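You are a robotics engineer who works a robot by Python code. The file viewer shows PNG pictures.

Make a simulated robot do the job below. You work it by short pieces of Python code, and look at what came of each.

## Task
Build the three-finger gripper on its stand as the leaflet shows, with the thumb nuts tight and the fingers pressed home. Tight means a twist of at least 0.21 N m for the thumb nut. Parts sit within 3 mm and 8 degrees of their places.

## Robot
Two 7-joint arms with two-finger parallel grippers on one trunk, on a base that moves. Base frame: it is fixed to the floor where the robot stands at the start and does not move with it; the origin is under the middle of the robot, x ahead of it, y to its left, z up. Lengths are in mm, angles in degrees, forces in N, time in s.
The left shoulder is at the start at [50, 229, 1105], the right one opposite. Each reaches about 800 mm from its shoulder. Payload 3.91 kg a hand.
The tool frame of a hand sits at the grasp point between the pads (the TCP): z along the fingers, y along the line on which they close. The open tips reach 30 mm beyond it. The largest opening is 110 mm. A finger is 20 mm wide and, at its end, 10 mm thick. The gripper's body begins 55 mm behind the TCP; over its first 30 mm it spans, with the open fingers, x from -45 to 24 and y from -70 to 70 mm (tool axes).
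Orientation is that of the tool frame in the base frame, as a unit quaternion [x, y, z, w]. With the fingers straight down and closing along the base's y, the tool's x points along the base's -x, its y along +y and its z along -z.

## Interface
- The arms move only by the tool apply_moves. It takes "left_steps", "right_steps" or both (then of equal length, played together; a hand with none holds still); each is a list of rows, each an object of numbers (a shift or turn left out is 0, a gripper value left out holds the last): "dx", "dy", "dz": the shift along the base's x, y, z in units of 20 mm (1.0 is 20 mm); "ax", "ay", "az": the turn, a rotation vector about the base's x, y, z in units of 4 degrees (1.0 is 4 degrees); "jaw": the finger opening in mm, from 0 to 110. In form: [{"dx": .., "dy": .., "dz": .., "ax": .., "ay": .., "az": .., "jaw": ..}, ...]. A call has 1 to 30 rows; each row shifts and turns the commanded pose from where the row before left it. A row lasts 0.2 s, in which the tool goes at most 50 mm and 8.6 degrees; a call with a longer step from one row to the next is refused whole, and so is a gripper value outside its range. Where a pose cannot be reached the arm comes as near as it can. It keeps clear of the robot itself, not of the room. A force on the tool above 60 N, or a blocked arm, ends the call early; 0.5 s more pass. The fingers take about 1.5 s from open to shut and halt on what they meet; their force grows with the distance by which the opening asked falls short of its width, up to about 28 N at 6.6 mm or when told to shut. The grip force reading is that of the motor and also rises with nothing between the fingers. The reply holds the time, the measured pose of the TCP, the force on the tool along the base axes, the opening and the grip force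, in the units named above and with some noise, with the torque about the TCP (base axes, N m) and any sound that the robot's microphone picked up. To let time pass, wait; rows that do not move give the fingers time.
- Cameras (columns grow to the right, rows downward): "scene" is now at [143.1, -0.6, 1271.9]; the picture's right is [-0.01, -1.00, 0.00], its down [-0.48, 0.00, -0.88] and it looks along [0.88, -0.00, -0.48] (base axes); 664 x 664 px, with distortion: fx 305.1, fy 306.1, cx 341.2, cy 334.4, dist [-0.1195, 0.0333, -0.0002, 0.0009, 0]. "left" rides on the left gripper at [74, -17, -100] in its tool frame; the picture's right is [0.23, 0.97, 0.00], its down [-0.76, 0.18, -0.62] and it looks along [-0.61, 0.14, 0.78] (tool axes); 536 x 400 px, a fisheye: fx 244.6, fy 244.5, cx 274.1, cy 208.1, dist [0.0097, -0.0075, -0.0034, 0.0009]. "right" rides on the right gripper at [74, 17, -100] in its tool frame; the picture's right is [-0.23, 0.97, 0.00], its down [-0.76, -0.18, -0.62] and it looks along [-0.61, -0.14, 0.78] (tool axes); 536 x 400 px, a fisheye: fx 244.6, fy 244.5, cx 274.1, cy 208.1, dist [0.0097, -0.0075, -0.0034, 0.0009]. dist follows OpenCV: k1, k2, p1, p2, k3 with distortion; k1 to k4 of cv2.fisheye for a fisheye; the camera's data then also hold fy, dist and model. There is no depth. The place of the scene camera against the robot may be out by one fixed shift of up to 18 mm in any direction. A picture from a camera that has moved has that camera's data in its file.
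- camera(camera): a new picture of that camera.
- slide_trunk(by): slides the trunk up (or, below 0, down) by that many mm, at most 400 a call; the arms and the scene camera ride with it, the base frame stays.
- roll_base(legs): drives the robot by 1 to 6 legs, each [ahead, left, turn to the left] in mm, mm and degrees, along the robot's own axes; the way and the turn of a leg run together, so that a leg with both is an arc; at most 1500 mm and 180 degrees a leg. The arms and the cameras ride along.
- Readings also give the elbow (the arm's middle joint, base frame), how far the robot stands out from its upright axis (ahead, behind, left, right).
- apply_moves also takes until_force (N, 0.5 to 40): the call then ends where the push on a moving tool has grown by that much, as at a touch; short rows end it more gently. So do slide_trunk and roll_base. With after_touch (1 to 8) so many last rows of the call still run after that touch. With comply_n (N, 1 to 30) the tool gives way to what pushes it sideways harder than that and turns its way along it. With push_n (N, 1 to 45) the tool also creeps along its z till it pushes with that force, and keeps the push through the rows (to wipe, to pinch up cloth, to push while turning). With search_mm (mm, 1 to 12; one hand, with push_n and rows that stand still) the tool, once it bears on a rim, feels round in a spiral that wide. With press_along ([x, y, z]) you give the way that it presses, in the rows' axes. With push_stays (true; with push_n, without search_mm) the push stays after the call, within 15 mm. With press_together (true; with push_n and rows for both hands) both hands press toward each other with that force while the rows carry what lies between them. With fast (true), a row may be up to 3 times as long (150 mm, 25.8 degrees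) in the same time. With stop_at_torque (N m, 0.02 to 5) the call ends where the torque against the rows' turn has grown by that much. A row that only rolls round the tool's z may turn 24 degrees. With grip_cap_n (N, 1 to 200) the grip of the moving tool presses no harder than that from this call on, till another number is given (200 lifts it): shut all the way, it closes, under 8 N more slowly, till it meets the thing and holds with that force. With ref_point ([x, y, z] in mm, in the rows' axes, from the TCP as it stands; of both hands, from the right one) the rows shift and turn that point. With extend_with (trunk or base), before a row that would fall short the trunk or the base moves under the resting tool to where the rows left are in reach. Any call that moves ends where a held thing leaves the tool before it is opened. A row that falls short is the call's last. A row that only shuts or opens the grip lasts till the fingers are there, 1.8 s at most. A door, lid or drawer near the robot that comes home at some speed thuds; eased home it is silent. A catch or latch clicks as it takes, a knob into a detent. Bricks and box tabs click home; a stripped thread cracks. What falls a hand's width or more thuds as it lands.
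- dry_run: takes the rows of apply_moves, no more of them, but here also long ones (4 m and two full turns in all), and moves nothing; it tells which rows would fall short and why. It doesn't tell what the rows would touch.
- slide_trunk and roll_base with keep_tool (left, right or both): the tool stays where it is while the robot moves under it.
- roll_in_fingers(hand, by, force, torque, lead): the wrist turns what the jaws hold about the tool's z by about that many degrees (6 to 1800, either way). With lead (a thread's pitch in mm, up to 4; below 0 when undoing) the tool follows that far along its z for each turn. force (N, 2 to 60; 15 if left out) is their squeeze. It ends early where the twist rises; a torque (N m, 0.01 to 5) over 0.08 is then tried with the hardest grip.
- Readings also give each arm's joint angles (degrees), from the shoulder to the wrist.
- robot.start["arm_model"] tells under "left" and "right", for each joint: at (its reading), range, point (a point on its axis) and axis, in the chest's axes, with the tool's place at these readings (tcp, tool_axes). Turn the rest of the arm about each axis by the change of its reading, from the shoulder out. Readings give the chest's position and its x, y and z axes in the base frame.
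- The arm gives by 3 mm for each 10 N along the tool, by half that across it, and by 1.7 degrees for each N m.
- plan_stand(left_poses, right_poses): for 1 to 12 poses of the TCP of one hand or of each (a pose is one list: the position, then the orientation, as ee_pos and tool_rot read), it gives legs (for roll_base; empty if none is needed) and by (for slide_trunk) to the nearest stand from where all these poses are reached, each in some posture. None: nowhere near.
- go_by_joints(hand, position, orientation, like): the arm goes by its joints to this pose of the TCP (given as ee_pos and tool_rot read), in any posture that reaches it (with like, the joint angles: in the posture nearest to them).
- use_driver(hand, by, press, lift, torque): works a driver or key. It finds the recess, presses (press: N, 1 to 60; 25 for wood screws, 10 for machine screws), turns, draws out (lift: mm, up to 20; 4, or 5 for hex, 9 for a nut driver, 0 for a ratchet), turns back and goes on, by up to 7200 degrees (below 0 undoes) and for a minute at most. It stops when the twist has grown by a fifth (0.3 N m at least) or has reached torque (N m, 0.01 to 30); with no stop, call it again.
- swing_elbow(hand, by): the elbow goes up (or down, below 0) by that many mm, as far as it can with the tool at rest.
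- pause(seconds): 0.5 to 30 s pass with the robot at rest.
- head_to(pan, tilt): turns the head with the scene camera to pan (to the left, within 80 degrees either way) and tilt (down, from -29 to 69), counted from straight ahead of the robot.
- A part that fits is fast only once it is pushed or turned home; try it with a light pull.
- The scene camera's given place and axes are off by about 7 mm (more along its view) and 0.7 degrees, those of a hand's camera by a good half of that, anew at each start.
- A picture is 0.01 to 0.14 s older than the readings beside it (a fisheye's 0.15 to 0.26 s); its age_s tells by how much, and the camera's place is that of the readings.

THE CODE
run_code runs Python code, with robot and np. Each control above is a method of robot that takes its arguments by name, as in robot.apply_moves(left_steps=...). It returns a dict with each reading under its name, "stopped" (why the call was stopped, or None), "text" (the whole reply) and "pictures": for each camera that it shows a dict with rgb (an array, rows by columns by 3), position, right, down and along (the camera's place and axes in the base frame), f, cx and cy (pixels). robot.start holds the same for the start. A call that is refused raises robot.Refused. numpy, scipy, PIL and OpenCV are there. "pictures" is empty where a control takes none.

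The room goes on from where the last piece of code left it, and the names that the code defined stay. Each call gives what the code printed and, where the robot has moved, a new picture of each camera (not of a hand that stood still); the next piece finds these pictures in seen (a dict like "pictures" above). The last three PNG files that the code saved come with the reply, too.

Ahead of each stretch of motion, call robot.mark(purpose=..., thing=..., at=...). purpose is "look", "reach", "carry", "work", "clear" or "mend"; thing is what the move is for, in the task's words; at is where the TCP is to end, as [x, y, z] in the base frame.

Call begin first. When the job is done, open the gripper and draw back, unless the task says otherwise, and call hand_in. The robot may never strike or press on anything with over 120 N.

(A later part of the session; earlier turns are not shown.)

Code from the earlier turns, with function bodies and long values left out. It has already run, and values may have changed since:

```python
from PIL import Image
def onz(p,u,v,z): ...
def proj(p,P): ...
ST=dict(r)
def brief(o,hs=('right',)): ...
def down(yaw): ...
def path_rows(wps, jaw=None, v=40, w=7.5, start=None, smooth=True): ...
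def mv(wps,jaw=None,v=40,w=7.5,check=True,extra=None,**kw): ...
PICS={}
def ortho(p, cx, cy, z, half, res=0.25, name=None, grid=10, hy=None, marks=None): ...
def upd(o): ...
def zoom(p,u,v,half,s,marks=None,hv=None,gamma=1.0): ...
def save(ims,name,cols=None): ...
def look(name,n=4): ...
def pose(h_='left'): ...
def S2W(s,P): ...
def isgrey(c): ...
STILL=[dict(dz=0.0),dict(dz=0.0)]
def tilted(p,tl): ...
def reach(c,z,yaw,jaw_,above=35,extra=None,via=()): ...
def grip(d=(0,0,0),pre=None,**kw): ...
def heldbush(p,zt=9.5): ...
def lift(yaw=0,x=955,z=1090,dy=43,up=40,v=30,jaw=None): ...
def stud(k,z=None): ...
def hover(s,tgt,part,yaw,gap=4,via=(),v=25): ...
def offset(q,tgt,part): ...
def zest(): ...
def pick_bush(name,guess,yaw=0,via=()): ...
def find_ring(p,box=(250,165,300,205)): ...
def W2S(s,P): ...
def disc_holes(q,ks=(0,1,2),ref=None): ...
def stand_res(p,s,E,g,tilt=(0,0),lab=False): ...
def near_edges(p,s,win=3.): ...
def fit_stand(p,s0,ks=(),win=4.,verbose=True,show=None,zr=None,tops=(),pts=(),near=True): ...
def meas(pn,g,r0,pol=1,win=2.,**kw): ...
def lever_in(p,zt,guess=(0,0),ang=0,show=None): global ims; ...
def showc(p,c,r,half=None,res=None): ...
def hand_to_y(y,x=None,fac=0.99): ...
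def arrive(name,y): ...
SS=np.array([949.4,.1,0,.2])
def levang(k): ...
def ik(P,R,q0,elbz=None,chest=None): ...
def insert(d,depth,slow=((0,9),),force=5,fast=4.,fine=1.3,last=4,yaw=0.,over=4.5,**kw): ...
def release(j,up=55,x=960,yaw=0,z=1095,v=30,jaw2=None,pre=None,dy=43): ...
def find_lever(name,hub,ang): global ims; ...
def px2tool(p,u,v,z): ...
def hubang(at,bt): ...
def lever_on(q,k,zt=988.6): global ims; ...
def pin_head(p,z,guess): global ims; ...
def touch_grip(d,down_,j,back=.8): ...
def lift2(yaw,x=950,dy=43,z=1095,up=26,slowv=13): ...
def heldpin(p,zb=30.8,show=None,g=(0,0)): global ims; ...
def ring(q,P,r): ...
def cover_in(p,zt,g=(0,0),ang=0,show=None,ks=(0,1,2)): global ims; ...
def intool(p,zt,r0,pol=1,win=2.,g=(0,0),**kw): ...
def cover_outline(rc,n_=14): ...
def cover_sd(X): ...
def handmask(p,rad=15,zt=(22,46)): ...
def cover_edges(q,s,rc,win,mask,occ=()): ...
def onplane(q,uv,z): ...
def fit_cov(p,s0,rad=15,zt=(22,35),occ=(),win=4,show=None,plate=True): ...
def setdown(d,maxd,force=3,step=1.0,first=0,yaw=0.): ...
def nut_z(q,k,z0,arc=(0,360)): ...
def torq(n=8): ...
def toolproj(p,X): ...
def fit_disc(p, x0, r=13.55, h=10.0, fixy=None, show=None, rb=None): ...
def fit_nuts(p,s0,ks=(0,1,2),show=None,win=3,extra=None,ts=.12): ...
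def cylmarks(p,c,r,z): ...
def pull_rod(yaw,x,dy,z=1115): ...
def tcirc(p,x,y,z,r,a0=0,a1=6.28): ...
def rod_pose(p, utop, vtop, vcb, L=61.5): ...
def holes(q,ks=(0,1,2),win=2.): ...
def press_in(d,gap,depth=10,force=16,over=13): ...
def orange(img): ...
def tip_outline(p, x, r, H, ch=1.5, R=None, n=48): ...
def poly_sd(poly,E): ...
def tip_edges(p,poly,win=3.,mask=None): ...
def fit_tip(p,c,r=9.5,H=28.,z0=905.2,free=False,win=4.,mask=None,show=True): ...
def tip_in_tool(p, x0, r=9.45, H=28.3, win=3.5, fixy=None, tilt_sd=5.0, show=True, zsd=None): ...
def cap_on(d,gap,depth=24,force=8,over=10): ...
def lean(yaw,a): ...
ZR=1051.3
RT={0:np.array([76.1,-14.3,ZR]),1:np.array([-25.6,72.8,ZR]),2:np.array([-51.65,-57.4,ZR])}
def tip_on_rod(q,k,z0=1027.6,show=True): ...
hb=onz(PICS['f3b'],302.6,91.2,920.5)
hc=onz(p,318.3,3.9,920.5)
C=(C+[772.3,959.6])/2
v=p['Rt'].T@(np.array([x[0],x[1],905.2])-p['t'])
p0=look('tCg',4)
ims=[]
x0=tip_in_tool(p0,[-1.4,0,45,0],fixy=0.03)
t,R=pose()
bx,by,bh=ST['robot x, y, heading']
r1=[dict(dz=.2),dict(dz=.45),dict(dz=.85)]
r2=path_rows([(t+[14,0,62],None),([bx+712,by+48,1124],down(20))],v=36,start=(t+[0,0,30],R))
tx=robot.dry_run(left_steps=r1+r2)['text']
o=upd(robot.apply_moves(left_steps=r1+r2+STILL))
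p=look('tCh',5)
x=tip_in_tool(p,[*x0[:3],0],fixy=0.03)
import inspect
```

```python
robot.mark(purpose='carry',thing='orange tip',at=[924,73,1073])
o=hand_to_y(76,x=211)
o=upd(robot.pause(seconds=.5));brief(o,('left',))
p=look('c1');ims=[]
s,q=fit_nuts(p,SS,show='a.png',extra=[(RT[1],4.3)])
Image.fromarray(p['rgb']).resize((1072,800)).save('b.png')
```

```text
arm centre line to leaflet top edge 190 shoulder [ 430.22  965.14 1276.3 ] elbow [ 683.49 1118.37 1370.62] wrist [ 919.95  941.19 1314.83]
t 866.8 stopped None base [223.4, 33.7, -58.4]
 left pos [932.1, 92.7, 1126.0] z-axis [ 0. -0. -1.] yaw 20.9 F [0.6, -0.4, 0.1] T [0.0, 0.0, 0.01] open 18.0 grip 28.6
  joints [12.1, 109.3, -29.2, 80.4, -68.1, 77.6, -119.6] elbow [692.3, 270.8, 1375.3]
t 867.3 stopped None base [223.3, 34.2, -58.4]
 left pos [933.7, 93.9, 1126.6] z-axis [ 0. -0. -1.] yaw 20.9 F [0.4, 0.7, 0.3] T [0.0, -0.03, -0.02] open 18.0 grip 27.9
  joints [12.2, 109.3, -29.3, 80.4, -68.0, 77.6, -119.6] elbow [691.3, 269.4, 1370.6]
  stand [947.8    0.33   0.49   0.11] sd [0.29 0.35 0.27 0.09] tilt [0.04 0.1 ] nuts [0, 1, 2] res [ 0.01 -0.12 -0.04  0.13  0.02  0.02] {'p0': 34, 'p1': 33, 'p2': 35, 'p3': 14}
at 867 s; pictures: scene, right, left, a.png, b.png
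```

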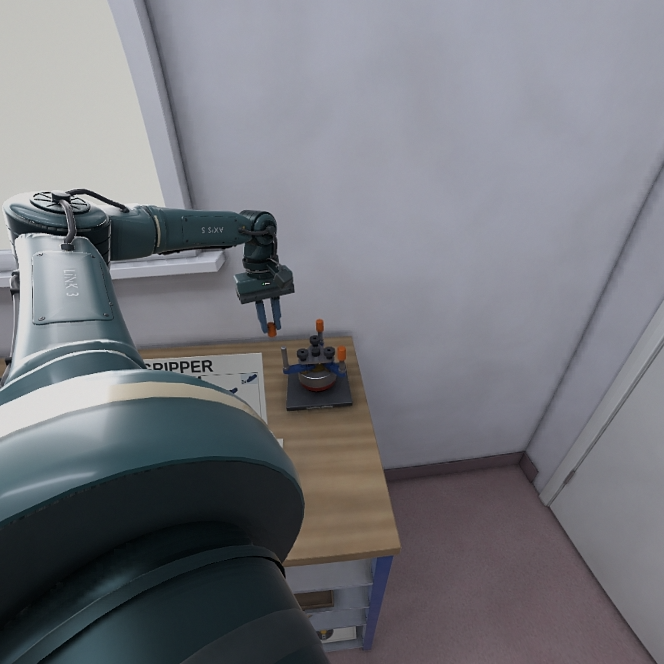

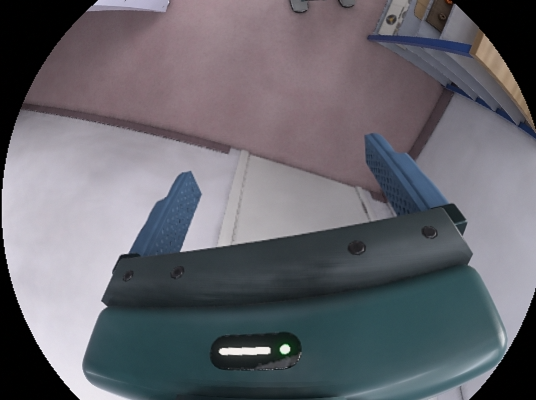

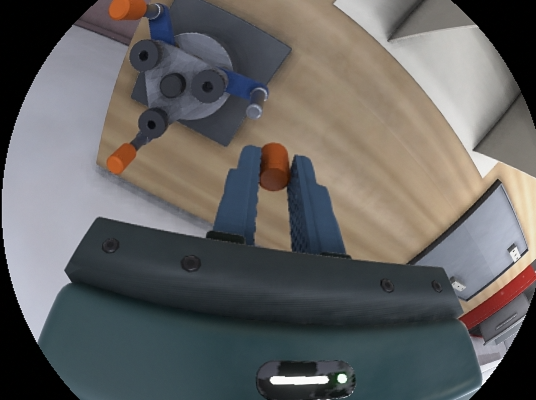

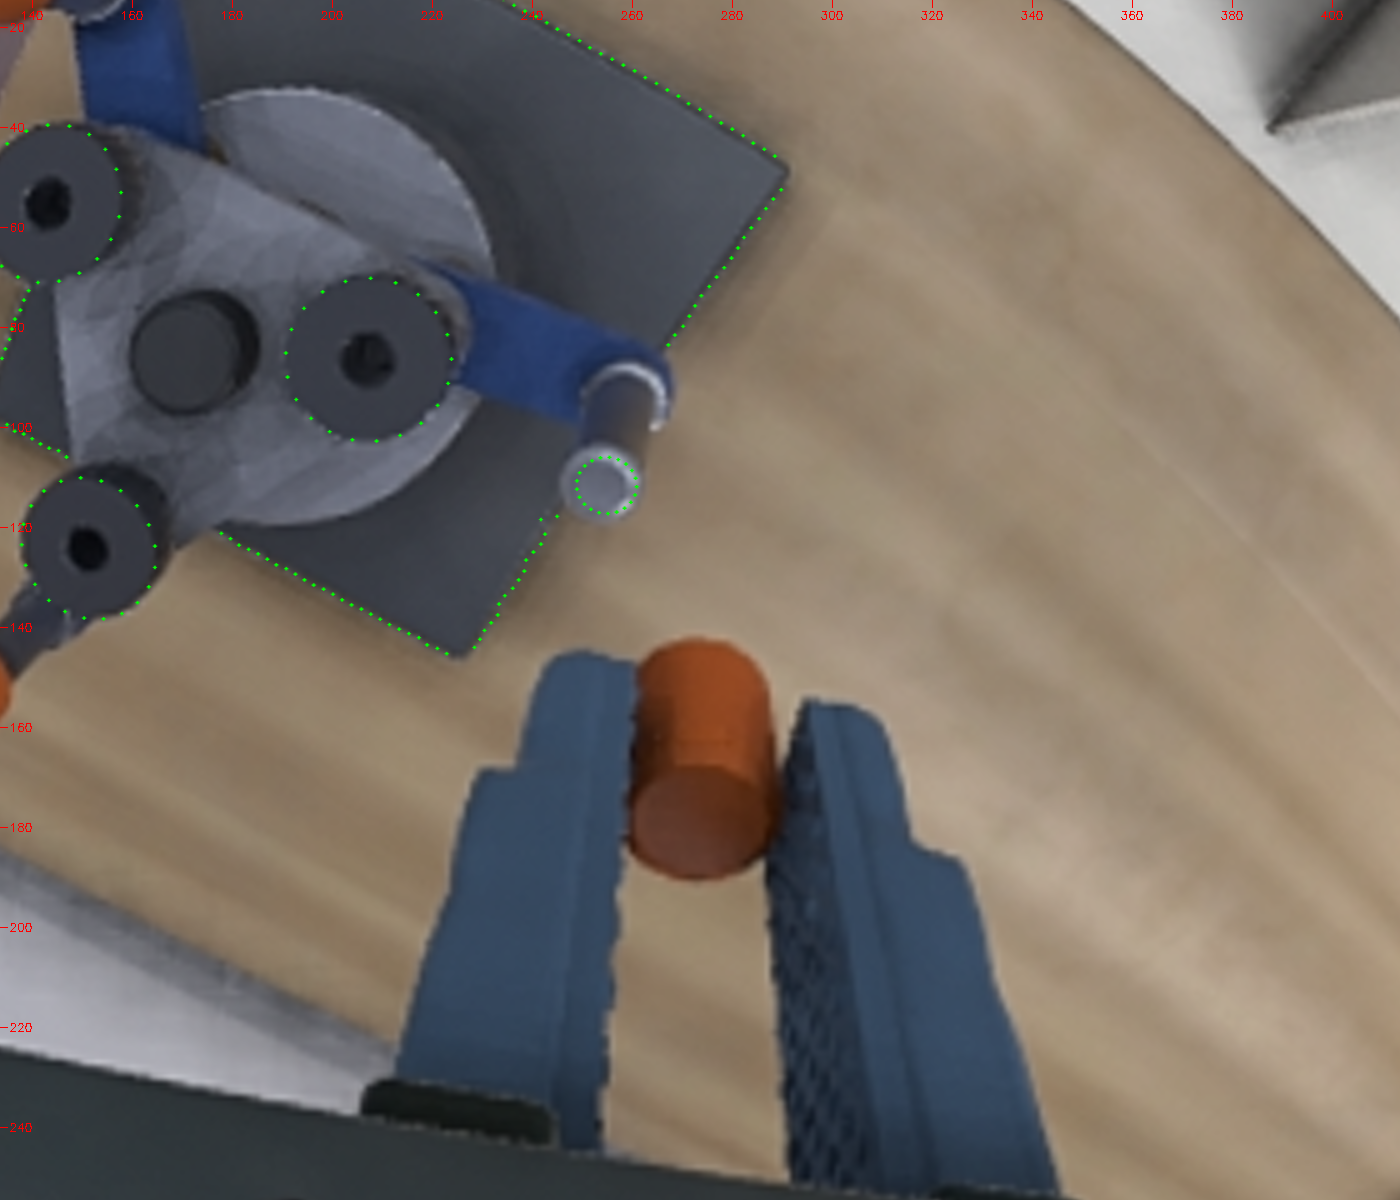

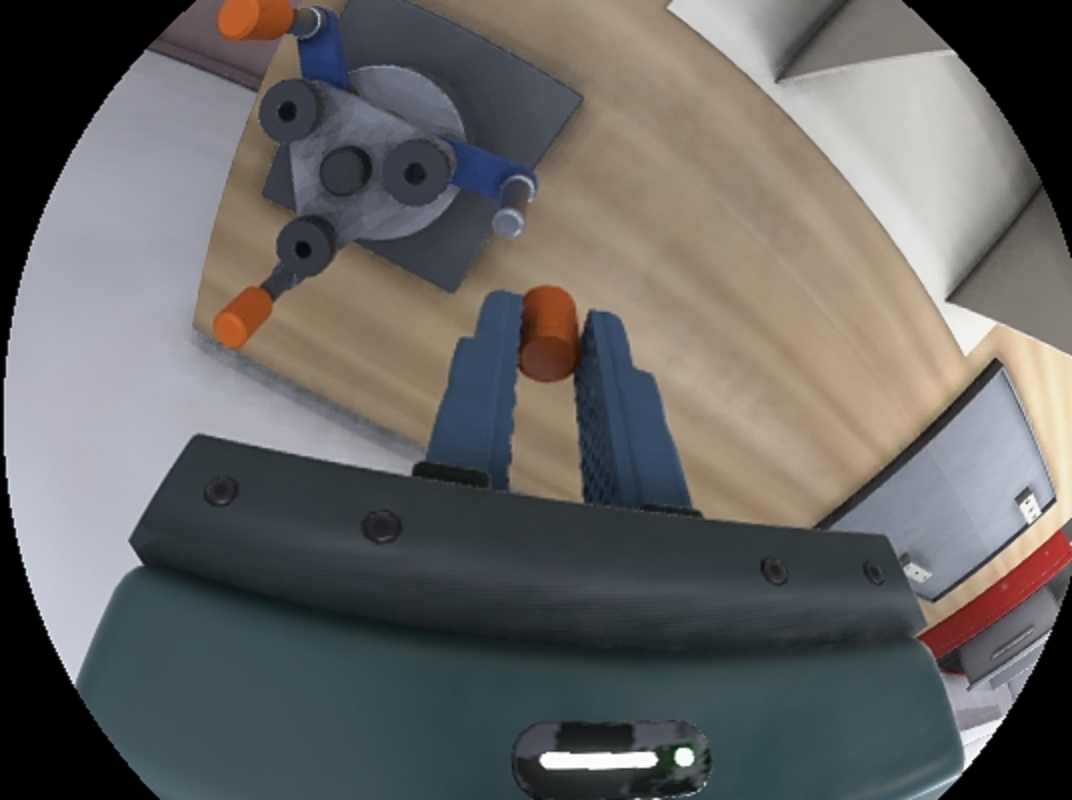

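```python
ims=[]
c=meas(q,S2W(s,RT[1])[0],4.3,pol=1,win=1.2);print('rod top stand',W2S(s,c))
c=meas(q,S2W(s,RT[1]-[0,0,2])[0],6,pol=1,win=1.2);print('rod outer',W2S(s,c))
print(tip_in_tool(p,[-1.7,.03,45.7,.3],fixy=.03))
print(list(PICS)[-40:])
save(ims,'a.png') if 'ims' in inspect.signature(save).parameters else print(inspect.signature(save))
```

```text
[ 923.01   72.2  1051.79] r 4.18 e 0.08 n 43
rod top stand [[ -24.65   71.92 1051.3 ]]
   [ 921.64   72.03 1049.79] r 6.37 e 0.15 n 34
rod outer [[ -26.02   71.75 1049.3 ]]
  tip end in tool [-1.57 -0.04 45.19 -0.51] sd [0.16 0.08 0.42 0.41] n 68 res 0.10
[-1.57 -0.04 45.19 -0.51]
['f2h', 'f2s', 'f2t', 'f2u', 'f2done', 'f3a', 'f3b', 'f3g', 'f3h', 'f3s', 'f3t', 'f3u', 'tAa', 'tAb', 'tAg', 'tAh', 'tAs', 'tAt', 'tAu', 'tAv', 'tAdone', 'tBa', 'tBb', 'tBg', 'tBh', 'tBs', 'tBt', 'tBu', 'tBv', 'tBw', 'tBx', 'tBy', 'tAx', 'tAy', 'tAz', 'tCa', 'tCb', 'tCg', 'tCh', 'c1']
at 867 s; pictures: a.png
```

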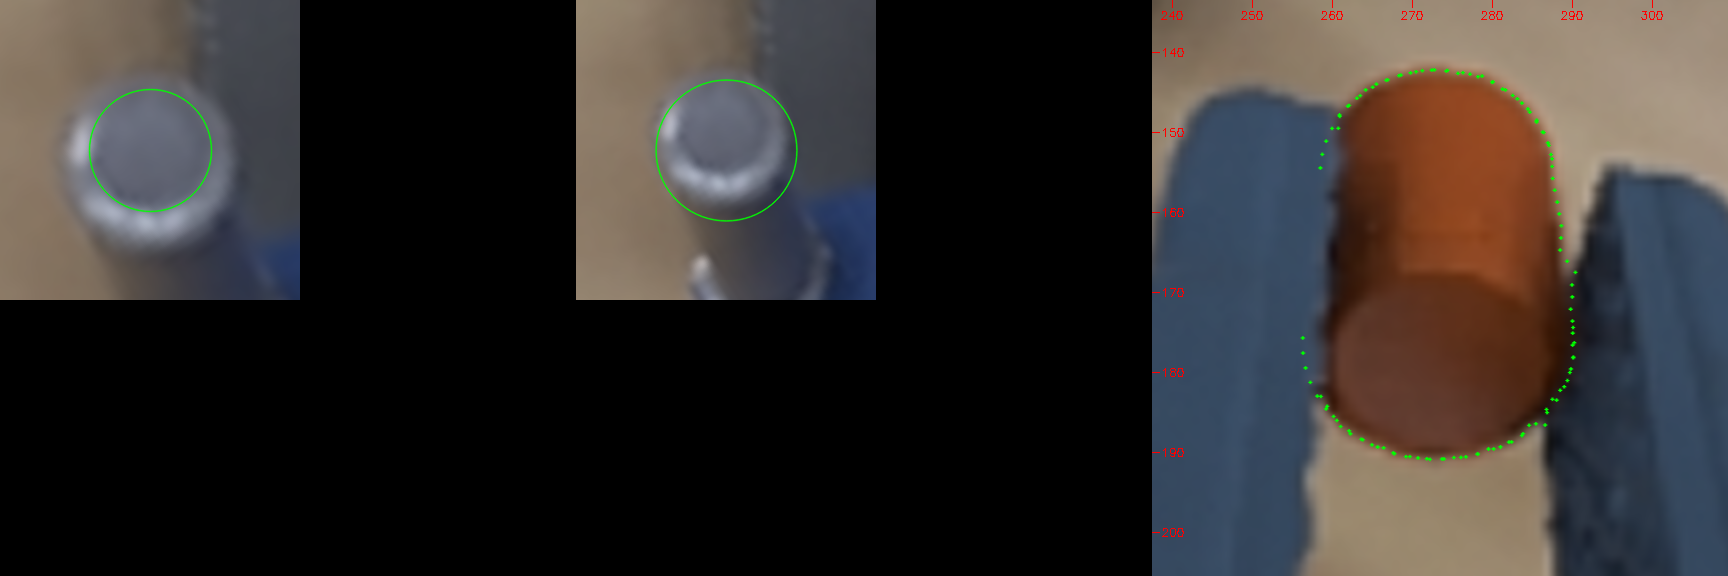

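```python
PART=np.array([-1.65,.0,45.6])
o=hover(s,[-25.0,72.3,1051.3],PART,20,gap=28,v=14)
p=look('c2',6);ims=[]
s,q=fit_nuts(p,s,show='a.png',extra=[(RT[1],4.3)])
c=meas(q,S2W(s,[-25,72.3,1051.3])[0],4.3,pol=1,win=1.2);print('rod top stand',W2S(s,c))
print(tip_in_tool(p,[-1.7,.03,45.7,.3],fixy=.03))
offset(q,W2S(s,c)[0],PART)
save(ims,'b.png')
```

```text
t 868.3 stopped None base [223.4, 34.0, -58.4]
 left pos [921.5, 72.6, 1125.1] z-axis [ 0.   -0.01 -1.  ] yaw 20.1 F [0.1, -0.4, 0.8] T [0.03, -0.03, -0.03] open 18.0 grip 28.4
  joints [9.3, 108.3, -24.4, 83.0, -69.8, 78.2, -116.0] elbow [696.4, 262.7, 1367.3]
  > left joints allow a turn about the tool's z of: [50.0, -330.0]
  stand [949.97   1.02  -1.16   0.2 ] sd [0.28 0.28 0.32 0.09] tilt [0.04 0.  ] nuts [0, 1, 2] res [-0.   -0.04 -0.03 -0.01  0.03  0.08] {'p0': 32, 'p1': 31, 'p3': 20, 'n2': 49}
   [ 925.55   73.03 1050.14] r 4.35 e 0.11 n 27
rod top stand [[ -24.18   72.1  1051.3 ]]
  tip end in tool [-1.69 -0.01 45.46 -0.27] sd [0.15 0.07 0.38 0.38] n 68 res 0.12
[-1.69 -0.01 45.46 -0.27]
  offset to target [  0.4   -0.04 -28.65] tool yaw rel 19.99 lean [ 0.08 -0.15]
at 868 s; pictures: scene, left, a.png, b.png
```

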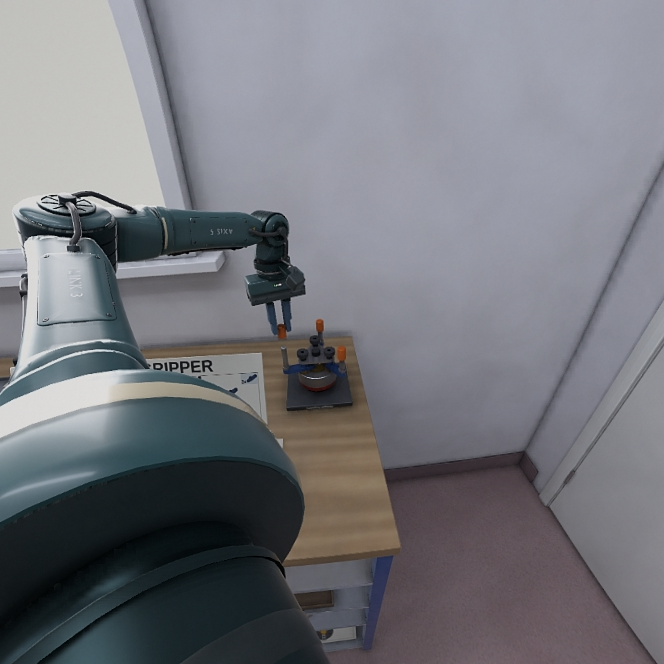

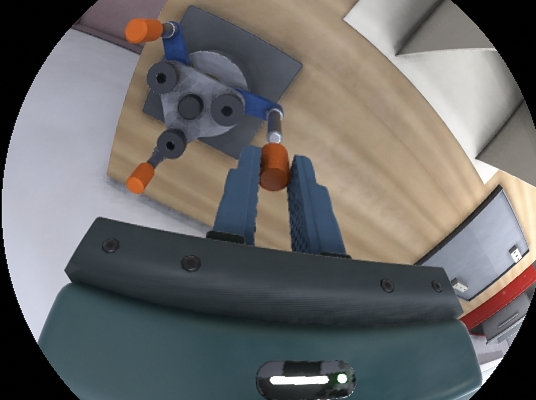

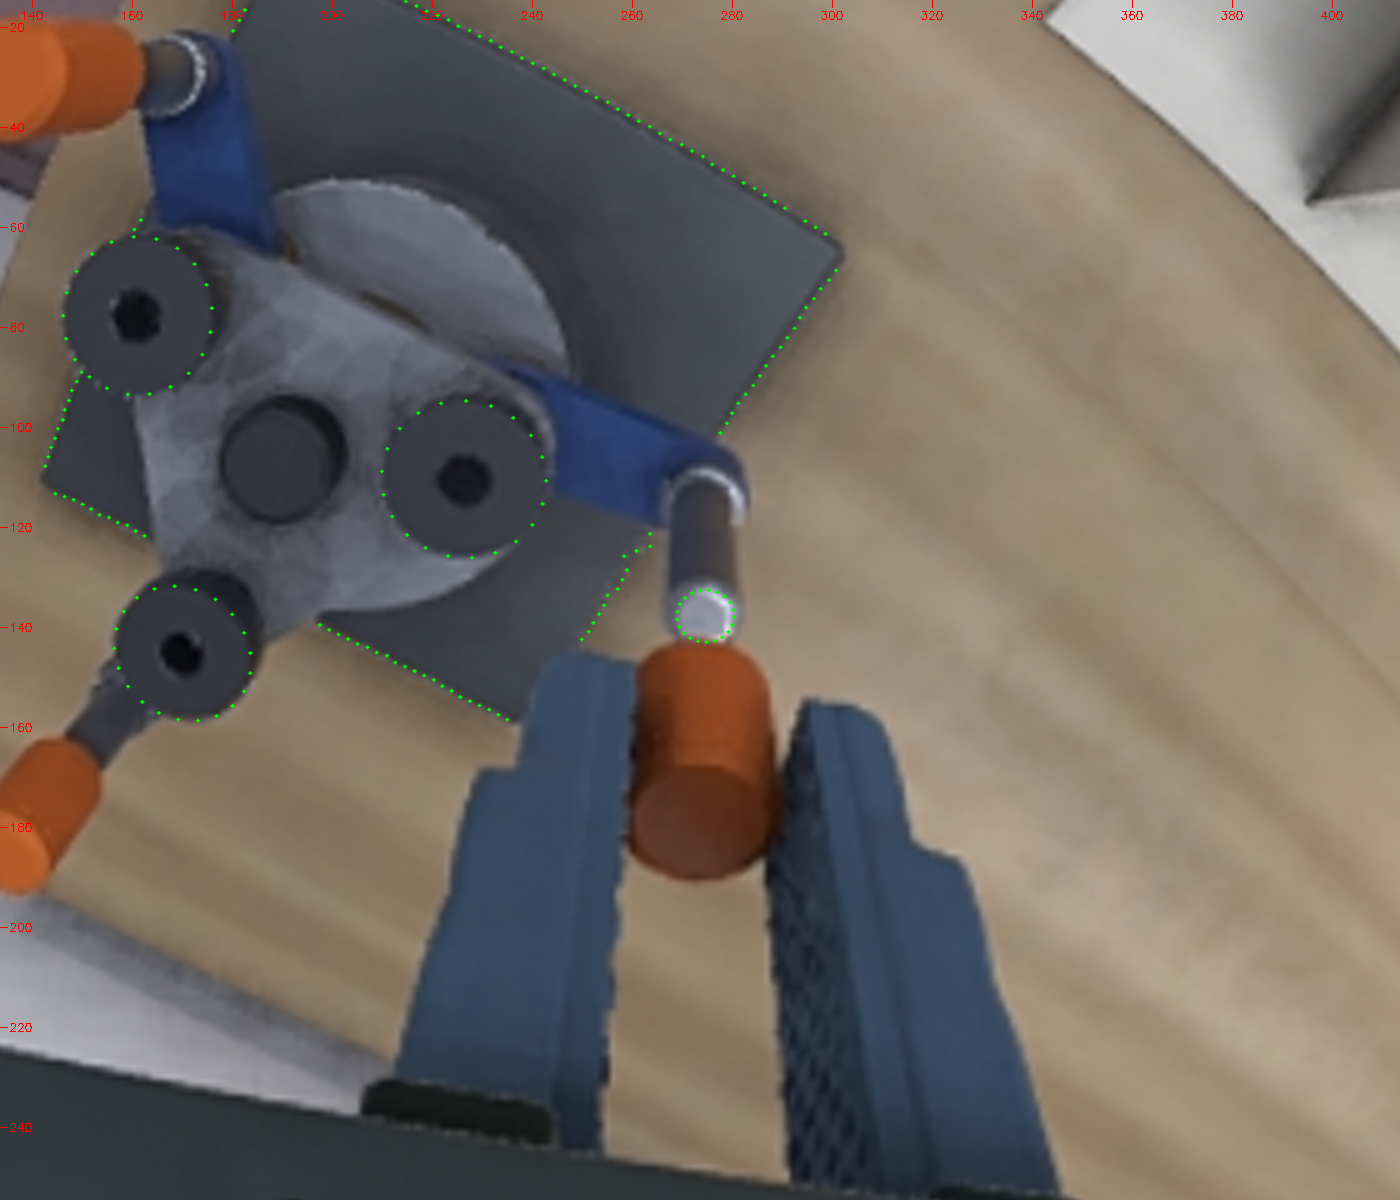

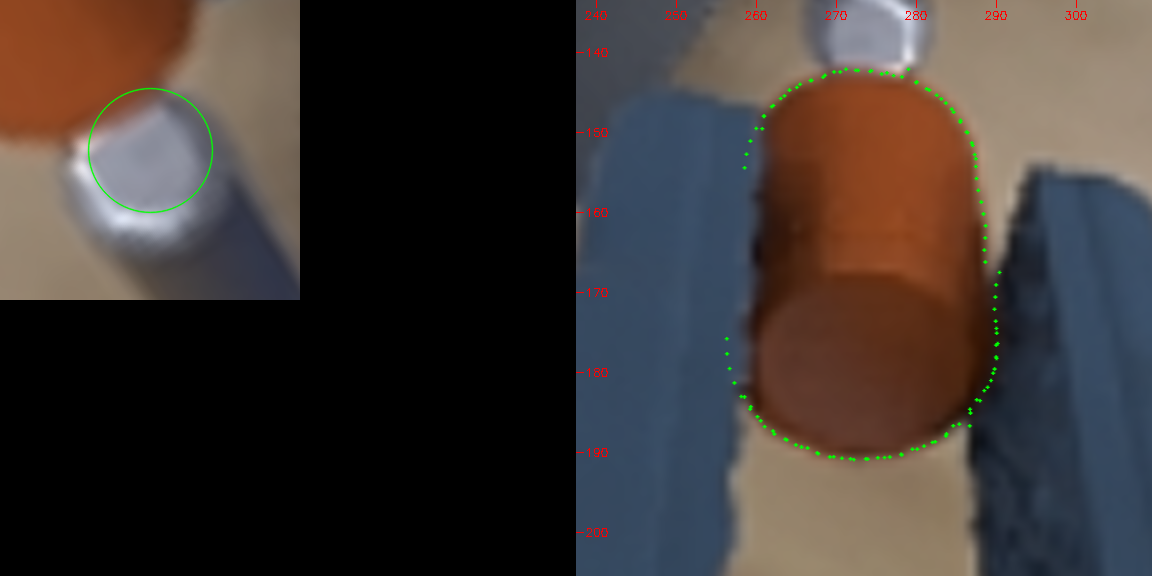

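```python
ims=[];rays=[]
QQ={}
for nm in ['tAs','tAdone','tBs','tBx','tBy','tAx','tAy','tAz','c1']:
    try:
        pp=PICS[nm];print(nm,pp['t'])
        s_,q_=fit_nuts(pp,SS,win=4);QQ[nm]=q_
        c=meas(q_,S2W(s_,[-25.2,72.5,1051.3])[0],4.25,pol=1,win=1.5)
        C=W2S(s_,c)[0];O=W2S(s_,q_['position'])[0];d=(C-O)/np.linalg.norm(C-O)
        print('   stand',C,'dir',d);rays.append((nm,O,d))
    except Exception as e: print(nm,'fail',repr(e)[:80])
save(ims,'a.png')
```

```text
tAs [ 925.17  -35.15 1121.98]
tAs fail TypeError("'list' object is not callable")
tAdone [ 995.    -30.66 1118.58]
tAdone fail TypeError("'list' object is not callable")
tBs [1004.09   -5.29 1122.81]
tBs fail TypeError("'list' object is not callable")
tBx [1018.19  -13.6  1072.74]
tBx fail TypeError("'list' object is not callable")
tBy [1018.57  -15.84 1065.37]
tBy fail TypeError("'list' object is not callable")
tAx [ 896.86  -55.95 1069.82]
tAx fail TypeError("'list' object is not callable")
tAy [ 896.85  -55.97 1069.81]
tAy fail TypeError("'list' object is not callable")
tAz [ 895.31  -56.53 1061.84]
tAz fail TypeError("'list' object is not callable")
c1 [ 931.25   95.29 1126.05]
c1 fail TypeError("'list' object is not callable")
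Traceback (most recent call last):
  File "code186", line 11, in <module>
    save(ims,'a.png')
    ~~~~^^^^^^^^^^^^^
  File "code14", line 22, in save
    hh=max(i.shape[0] for i in ims);ww=max(i.shape[1] for i in ims)
ValueError: max() iterable argument is empty
at 868 s; pictures: none, as the robot has not moved
```

```python
import linecache, ast
found=[]
for k in list(linecache.cache):
    if str(k).startswith('code'):
        src=''.join(linecache.getlines(k))
        try: tr=ast.parse(src)
        except Exception: continue
        for nd in tr.body:
            if isinstance(nd,ast.FunctionDef) and nd.name in('rays','QQ','C','O'): found.append((k,ast.get_source_segment(src,nd)))
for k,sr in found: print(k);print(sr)
```

```text
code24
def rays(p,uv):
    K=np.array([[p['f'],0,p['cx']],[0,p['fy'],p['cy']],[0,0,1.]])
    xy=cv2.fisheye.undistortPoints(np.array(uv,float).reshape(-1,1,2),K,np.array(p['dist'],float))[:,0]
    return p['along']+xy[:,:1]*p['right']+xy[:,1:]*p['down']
at 868 s; pictures: none, as the robot has not moved
```

```python
exec(found[-1][1])
ims=[];RY_=[];QF_={}
for nm in ['f3u','tAs','tAdone','tBs','tBx','tBy','tAx','tAy','tAz','c1']:
    try:
        pp=PICS[nm];print(nm,pp['t'])
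        s_,q_=fit_nuts(pp,SS,win=4);QF_[nm]=q_
        c_=meas(q_,S2W(s_,[-25.2,72.5,1051.3])[0],4.25,pol=1,win=1.5)
        C_=W2S(s_,c_)[0];O_=W2S(s_,q_['position'])[0];d_=(C_-O_)/np.linalg.norm(C_-O_)
        print('   stand',C_,'dir',d_);RY_.append((nm,O_,d_))
    except Exception as e: print(nm,'fail',repr(e)[:80])
save(ims,'a.png')
```

```text
f3u [ 923.43   72.57 1030.33]
  stand [948.84   0.54   0.44   0.13] sd [0.23 0.22 0.33 0.11] tilt [ 0.01 -0.02] nuts [1] res [0.01 0.  ] {'p0': 18, 'p1': 35, 'p2': 48}
   [ 923.27   74.27 1051.74] r 4.07 e 0.18 n 44
   stand [ -25.4    73.79 1051.3 ] dir [-0.27  0.63 -0.73]
tAs [ 925.17  -35.15 1121.98]
  stand [949.4   -0.19  -1.01   0.12] sd [0.28 0.57 0.43 0.12] tilt [-0.13 -0.05] nuts [0, 2] res [-0.03 -0.05  0.04 -0.01] {'p0': 29, 'p2': 28, 'n3': 20}
   [ 923.36   74.38 1050.29] r 4.02 e 0.08 n 27
   stand [ -25.89   74.63 1051.3 ] dir [-0.05  0.73 -0.68]
tAdone [ 995.    -30.66 1118.58]
  stand [948.53   0.74   0.31   0.21] sd [0.25 0.26 0.32 0.09] tilt [-0.12  0.08] nuts [0, 1, 2] res [-0.06 -0.02  0.02  0.04  0.   -0.06] {'p0': 29, 'p1': 25, 'p3': 19}
   [ 923.     73.77 1051.61] r 3.52 e 0.11 n 39
   stand [ -25.26   73.13 1051.3 ] dir [ 0.13  0.65 -0.75]
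tBs [1004.09   -5.29 1122.81]
  stand [948.88   0.86  -0.17   0.13] sd [0.28 0.32 0.36 0.11] tilt [-0.11 -0.03] nuts [0, 1] res [ 0.01 -0.06 -0.    0.02] {'p0': 29, 'p1': 19, 'p3': 21}
   [ 923.33   73.98 1051.13] r 3.66 e 0.09 n 36
   stand [ -25.38   73.18 1051.3 ] dir [ 0.09  0.55 -0.83]
tBx [1018.19  -13.6  1072.74]
  stand [948.54  -0.19   0.37   0.12] sd [0.21 0.28 0.25 0.11] tilt [-0.12 -0.01] nuts [0, 1] res [ 0.01 -0.09 -0.01  0.04] {'p0': 28, 'p1': 17, 'p3': 19}
   [ 922.91   73.16 1051.67] r 3.90 e 0.08 n 37
   stand [ -25.47   73.4  1051.3 ] dir [ 0.    0.74 -0.67]
tBy [1018.57  -15.84 1065.37]
  stand [948.96   0.63   1.78   0.01] sd [0.2  0.31 0.24 0.12] tilt [-0.16  0.04] nuts [0, 1] res [-0.02 -0.12  0.    0.07] {'p0': 29, 'p1': 15, 'p3': 19}
   [ 923.65   74.02 1053.08] r 3.80 e 0.09 n 33
   stand [ -25.29   73.39 1051.3 ] dir [ 0.01  0.78 -0.62]
tAx [ 896.86  -55.95 1069.82]
  stand [949.09   0.38  -0.99   0.14] sd [0.39 0.38 0.33 0.13] tilt [-0.19  0.13] nuts [1, 2] res [-0.08  0.1  -0.02 -0.14] {'p0': 18, 'p1': 25, 'p3': 10, 'n2': 49}
   [ 924.27   71.93 1050.31] r 4.48 e 0.24 n 22
   stand [ -24.64   71.61 1051.3 ] dir [ 0.46  0.69 -0.56]
tAy [ 896.85  -55.97 1069.81]
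  stand [948.92   0.13  -0.62   0.1 ] sd [0.45 0.41 0.33 0.13] tilt [-0.26  0.11] nuts [1, 2] res [-0.06  0.12 -0.03 -0.16] {'p0': 9, 'p1': 25, 'p3': 11, 'n2': 49}
   [ 924.14   71.87 1050.68] r 4.30 e 0.20 n 19
   stand [ -24.65   71.79 1051.3 ] dir [ 0.46  0.69 -0.56]
tAz [ 895.31  -56.53 1061.84]
  stand [948.99   0.34  -0.63   0.18] sd [0.56 0.55 0.35 0.17] tilt [-0.16  0.14] nuts [1] res [-0.07 -0.04] {'p0': 17, 'p1': 26, 'p3': 7, 'n2': 47}
   [ 924.67   72.13 1050.67] r 4.21 e 0.24 n 29
   stand [ -24.1    71.86 1051.3 ] dir [ 0.48  0.7  -0.53]
c1 [ 931.25   95.29 1126.05]
  stand [947.81   0.32   0.48   0.11] sd [0.3  0.35 0.27 0.09] tilt [0.04 0.1 ] nuts [0, 1, 2] res [ 0.   -0.13 -0.04  0.13  0.02  0.02] {'p0': 34, 'p1': 33, 'p2': 35, 'p3': 14}
   [ 923.02   72.2  1051.78] r 4.17 e 0.08 n 43
   stand [ -24.65   71.93 1051.3 ] dir [ 0.28  0.09 -0.96]
at 868 s; pictures: none, as the robot has not moved
```

```python
QF_['c2']=q
def rod_sil(q_,xy,zs,r=6.,tl=(0,0)):
    out=[]
    for z in zs:
        P=S2W(q_['s'],[xy[0]+tl[0]*(z-1051.3),xy[1]+tl[1]*(z-1051.3),z])[0]
        v=P[:2]-q_['position'][:2];D=np.linalg.norm(v);v/=D;n=np.array([-v[1],v[0]])
        a=r/D
        for sg in(1,-1):
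            out.append(np.r_[P[:2]+r*(sg*n*np.sqrt(1-a*a)-v*a),P[2]])
    return np.array(out)
ims=[]
for nm in ['f3u','tAs','tAdone','tBs','tBx','tBy','tAx','tAz','c1','c2']:
    q_=QF_[nm];xy=(-25.2,72.1)
    U=proj(q_,rod_sil(q_,xy,np.arange(1018,1050.1,4)));T_=ring(q_,np.array([*xy,1052.3]),4.3)[::4]
    m=np.concatenate([U,T_]).mean(0)
    ims.append(zoom(q_,m[0],m[1],28,8,np.concatenate([U,T_])))
save(ims,'a.png')
```

```text
at 868 s; pictures: none, as the robot has not moved
```

```python
save(ims,'a.png',4)
```

```text
at 868 s; pictures: a.png
```

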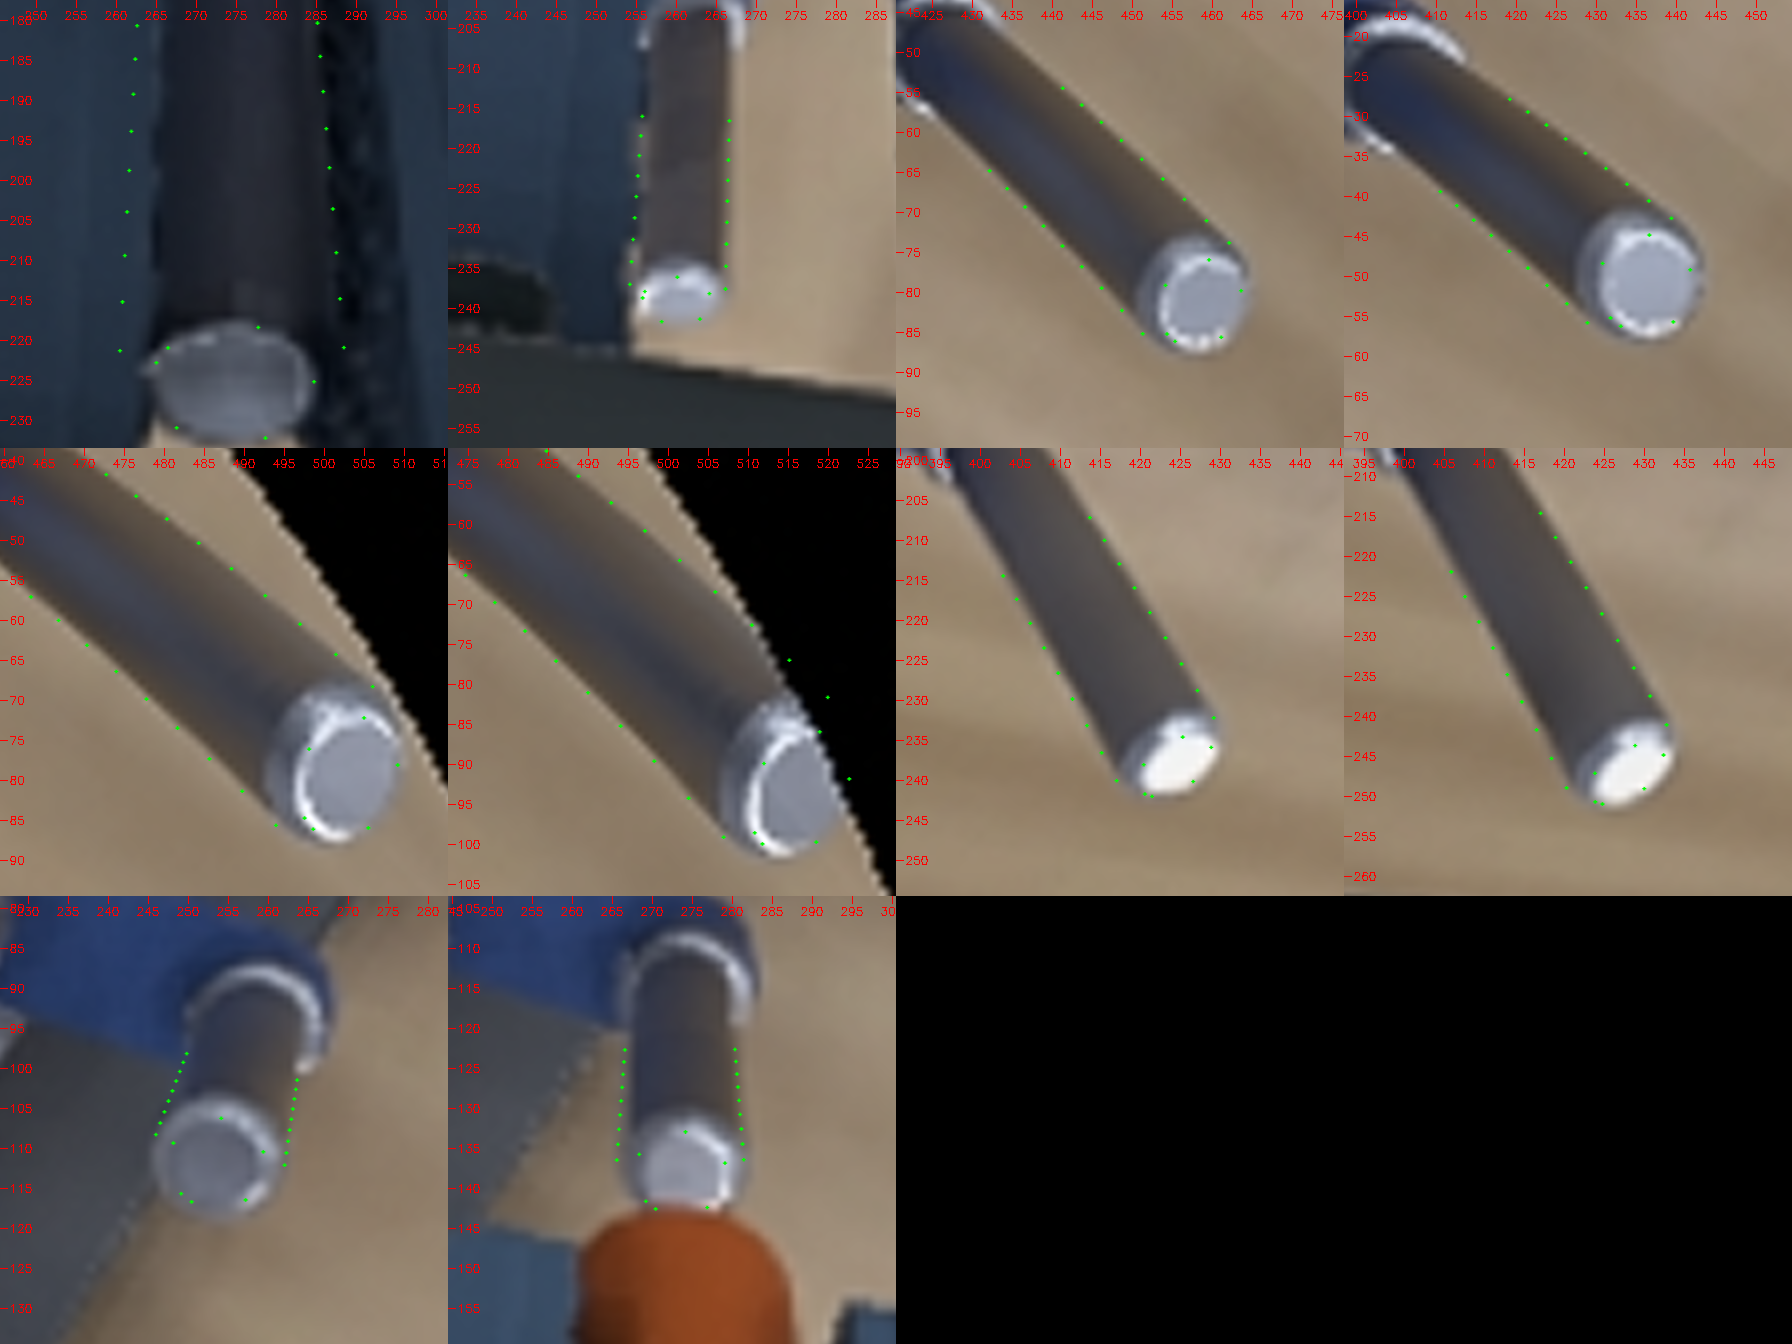

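```python
from scipy.ndimage import map_coordinates,gaussian_filter1d
def sil_off(q_,xy,zs,r=6.):
    g=q_['rgb'].astype(float)
    res=[]
    for z in zs:
        P=S2W(q_['s'],[xy[0],xy[1],z])[0]
        v=P[:2]-q_['position'][:2];v/=np.linalg.norm(v);n=np.array([-v[1],v[0],0])
        ts=np.arange(-9,9.01,.05);uv=proj(q_,P+ts[:,None]*n)
        pr=np.stack([map_coordinates(g[...,k],[uv[:,1],uv[:,0]],order=3) for k in range(3)],1)
        gr=np.linalg.norm(gaussian_filter1d(pr,6,axis=0,order=1),axis=1)
        e=[]
        for sg in(-1,1):
            m=np.abs(ts-sg*r)<1.5;i=np.argmax(gr*m);e.append(ts[i])
        res.append((z,(e[0]+e[1])/2,(e[1]-e[0])/2))
    return np.array(res),n
for nm in ['tAs','tAdone','tBs','tBx','tAx','tAz','c1','c2']:
    q_=QF_[nm];zs=np.arange(1012,1044.1,4) if nm not in('c1',) else np.arange(1016,1030,2)
    if nm=='c2': zs=np.arange(1016,1046,4)
    r_,n_=sil_off(q_,(-25.2,72.1),zs)
    print(nm,'n',n_[:2],'off',r_[:,1],'rad %.2f'%np.median(r_[:,2]))
```

```text
tAs n [-1.   -0.07] off [ 0.35  0.43  0.65  0.65  0.75  0.08  0.2   0.28 -0.52] rad 5.65
tAdone n [-0.98  0.19] off [0.2  0.18 0.23 0.2  0.18 0.15 0.25 0.25 0.25] rad 5.85
tBs n [-0.99  0.16] off [0.33 0.28 0.33 0.33 0.28 0.33 0.33 0.3  0.33] rad 5.88
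tBx n [-1.  0.] off [0.25 0.18 0.18 0.18 0.23 0.18 0.15 0.25 0.23] rad 5.83
tAx n [-0.83  0.55] off [0.43 0.38 0.43 0.33 0.33 0.3  0.35 0.43 0.28] rad 5.83
tAz n [-0.83  0.56] off [0.53 0.5  0.53 0.53 0.5  0.53 0.45 0.48 0.55] rad 5.88
c1 n [-0.31  0.95] off [0.23 0.3  0.38 0.4  0.28 0.3  0.35] rad 5.50
c2 n [-0.54  0.84] off [ 0.45  0.5   0.45  0.53  0.48  0.48  0.6  -0.75] rad 5.66
at 868 s; pictures: none, as the robot has not moved
```

```python
RT[1]=np.array([-25.42,72.5,1051.6])
d=offset(q,RT[1],PART)
g=-d[2]-3.5
wts=np.array([.12,.22,.24,.22,.13,.07]);lat=np.array([.4,.35,.25,0,0,0])
rows=[dict(dx=float(d[0]*l/20),dy=float(d[1]*l/20),dz=float(-g*w/20)) for w,l in zip(wts,lat)]+STILL
print(robot.dry_run(left_steps=rows)['text'][:60])
o=upd(robot.apply_moves(left_steps=rows));brief(o,('left',))
p=look('c3',6);ims=[]
s,q=fit_nuts(p,s,show='a.png')
x_=tip_in_tool(p,[-1.7,.03,45.7,.3],fixy=.03)
d=offset(q,RT[1],PART)
r_,n_=sil_off(q,RT[1][:2],np.arange(1012,1034,3));print(n_,r_[:,1:].T)
```

```text
offset to target [ -0.85   0.36 -28.35] tool yaw rel 19.99 lean [ 0.08 -0.15]
every row is in reach
t 870.0 stopped None base [223.4, 34.0, -58.4]
 left pos [921.2, 71.6, 1100.5] z-axis [ 0.   -0.01 -1.  ] yaw 20.1 F [-0.2, 1.1, -0.4] T [-0.02, 0.01, 0.01] open 18.0 grip 28.1
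  joints [8.9, 106.5, -26.3, 83.6, -71.1, 75.3, -115.4] elbow [699.0, 265.4, 1357.3]
  > left joints allow a turn about the tool's z of: [50.0, -330.0]
  stand [948.81   0.46  -1.43   0.12] sd [0.27 0.25 0.28 0.09] tilt [0.01 0.08] nuts [0, 1, 2] res [ 0.02 -0.09 -0.04  0.02 -0.    0.08] {'p0': 27, 'p1': 25, 'p3': 16, 'n2': 50}
  tip end in tool [-1.56 -0.01 45.42 -0.1 ] sd [0.15 0.07 0.37 0.38] n 68 res 0.12
  offset to target [-0.03  0.49 -3.01] tool yaw rel 20.04 lean [ 0.04 -0.24]
[-0.54  0.84  0.  ] [[-0.15 -0.17 -0.22 -0.2  -0.17 -0.15  0.13  0.15]
 [ 6.    5.98  5.88  5.85  5.83  5.8   6.03  6.  ]]
at 870 s; pictures: scene, left, a.png
```

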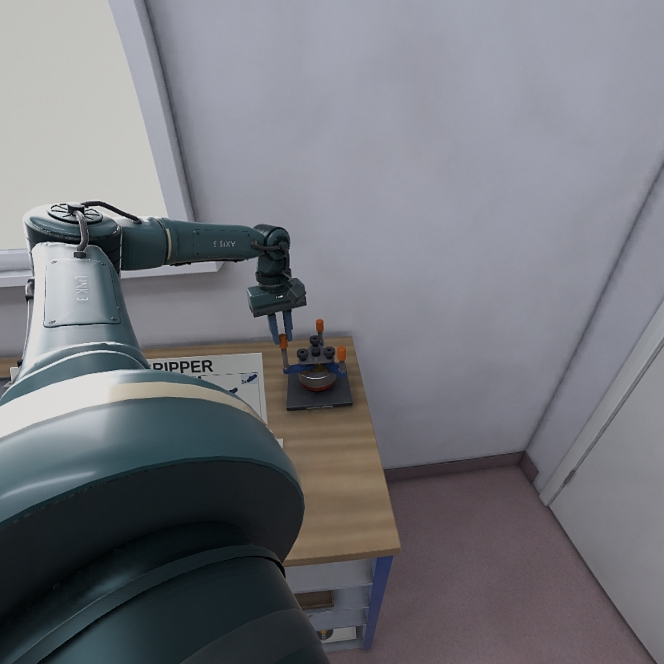

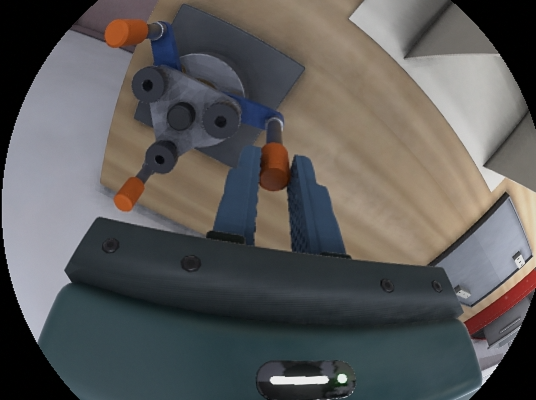

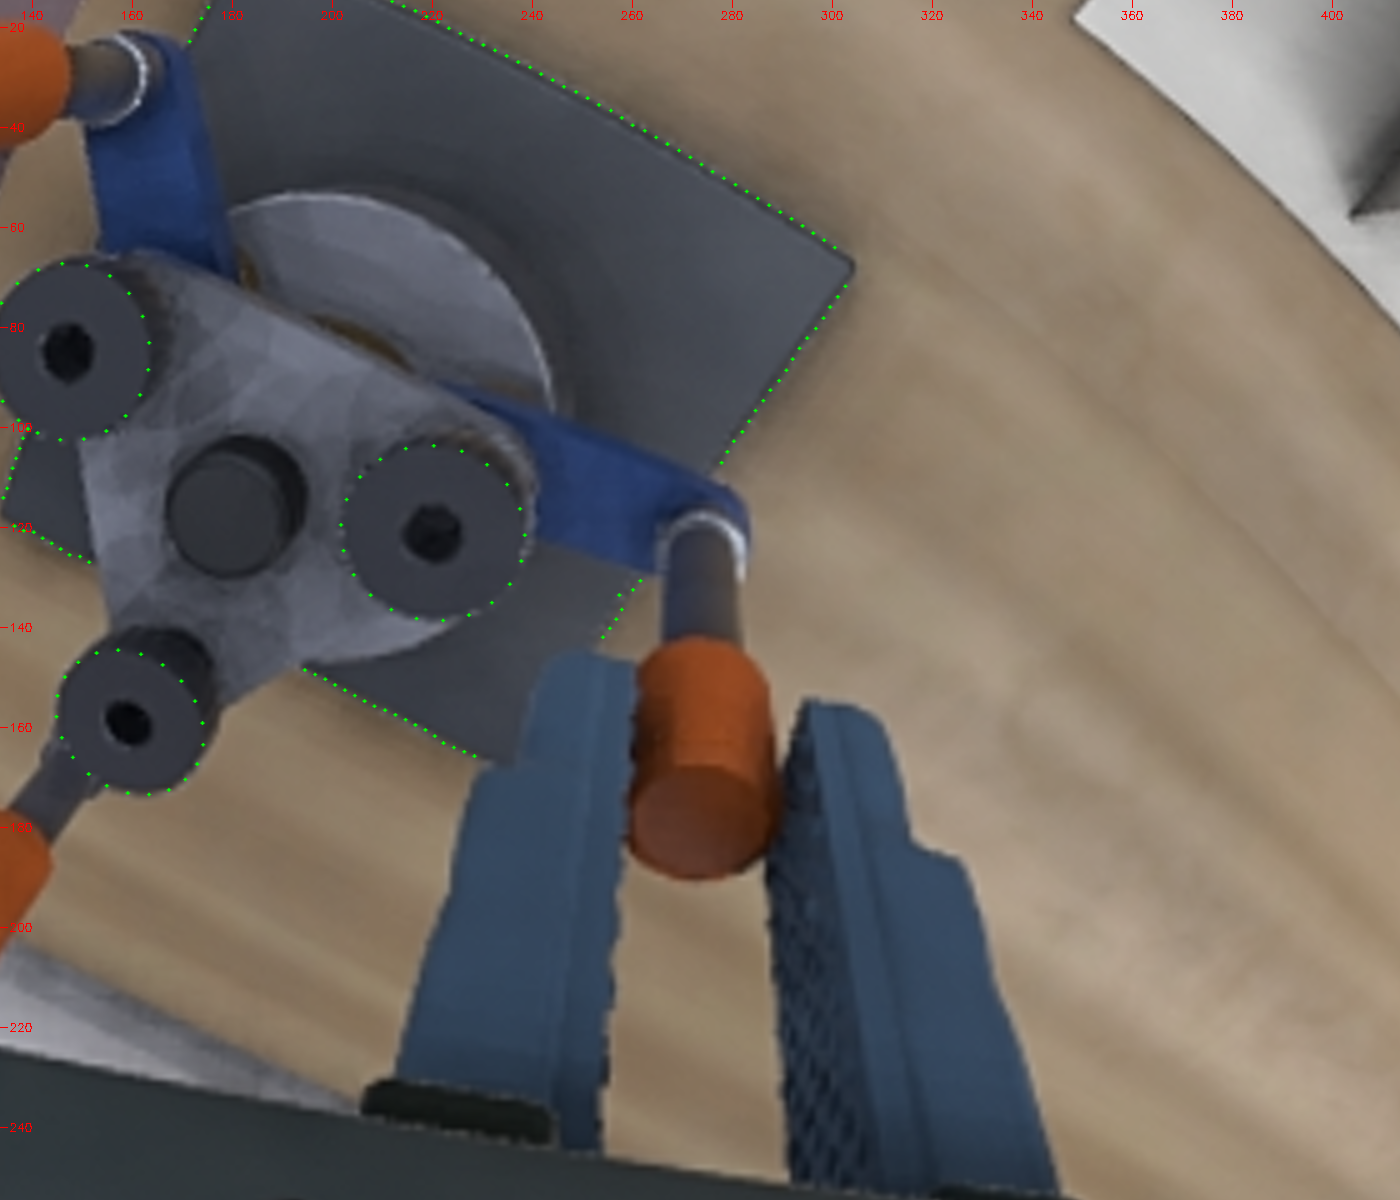

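```python
robot.mark(purpose='carry',thing='orange tip',at=[921,72,1073])
st=[1.2,1.2,1.0,1.0,1.0,1.2,1.6,2.2,2.8,2.8,2.8,2.4,1.8,1.2]
rows=[dict(dz=-v/20) for v in st]
rows[0].update(dx=.05/20,dy=.25/20);rows[1].update(dy=.15/20)
print(sum(st),robot.dry_run(left_steps=rows)['text'][:60])
z0=zest()
o=upd(robot.apply_moves(left_steps=rows+STILL,until_force=6));brief(o,('left',))
p=look('c4',6);ims=[]
s,q=fit_nuts(p,s,show='a.png')
x_=tip_in_tool(p,[-1.7,.03,45.7,.3],fixy=.03)
d=offset(q,RT[1],PART);print('went',z0-zest())
tip_on_rod(q,1,z0=1051.3-d[2])
```

```text
24.2 every row is in reach
t 873.4 stopped None base [223.4, 34.0, -58.4]
 left pos [921.9, 72.3, 1076.4] z-axis [ 0.   -0.01 -1.  ] yaw 20.1 F [-1.1, -0.3, 0.0] T [0.0, 0.01, -0.02] open 18.0 grip 28.2
  joints [8.2, 104.7, -27.8, 83.8, -72.5, 72.6, -115.0] elbow [704.9, 265.6, 1346.0]
  > left joints allow a turn about the tool's z of: [50.0, -330.0]
  > heard: pop
  stand [949.2    0.2   -0.86   0.13] sd [0.25 0.24 0.23 0.09] tilt [0.07 0.09] nuts [0, 1, 2] res [-0.01 -0.04 -0.02  0.02  0.01  0.05] {'p0': 22, 'p1': 20, 'p3': 12, 'n2': 48}
  tip end in tool [-1.57  0.01 45.44  0.02] sd [0.14 0.06 0.36 0.38] n 68 res 0.12
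  offset to target [ 0.46 -0.09 20.99] tool yaw rel 19.98 lean [ 0.02 -0.25]
went 23.78011119935786
  tip 1 open end [ -25.95   72.62 1030.74] off rod [-0.53  0.12] depth 20.6 sd [0.12 0.09 0.25] 68
at 873 s; pictures: scene, left, a.png
```

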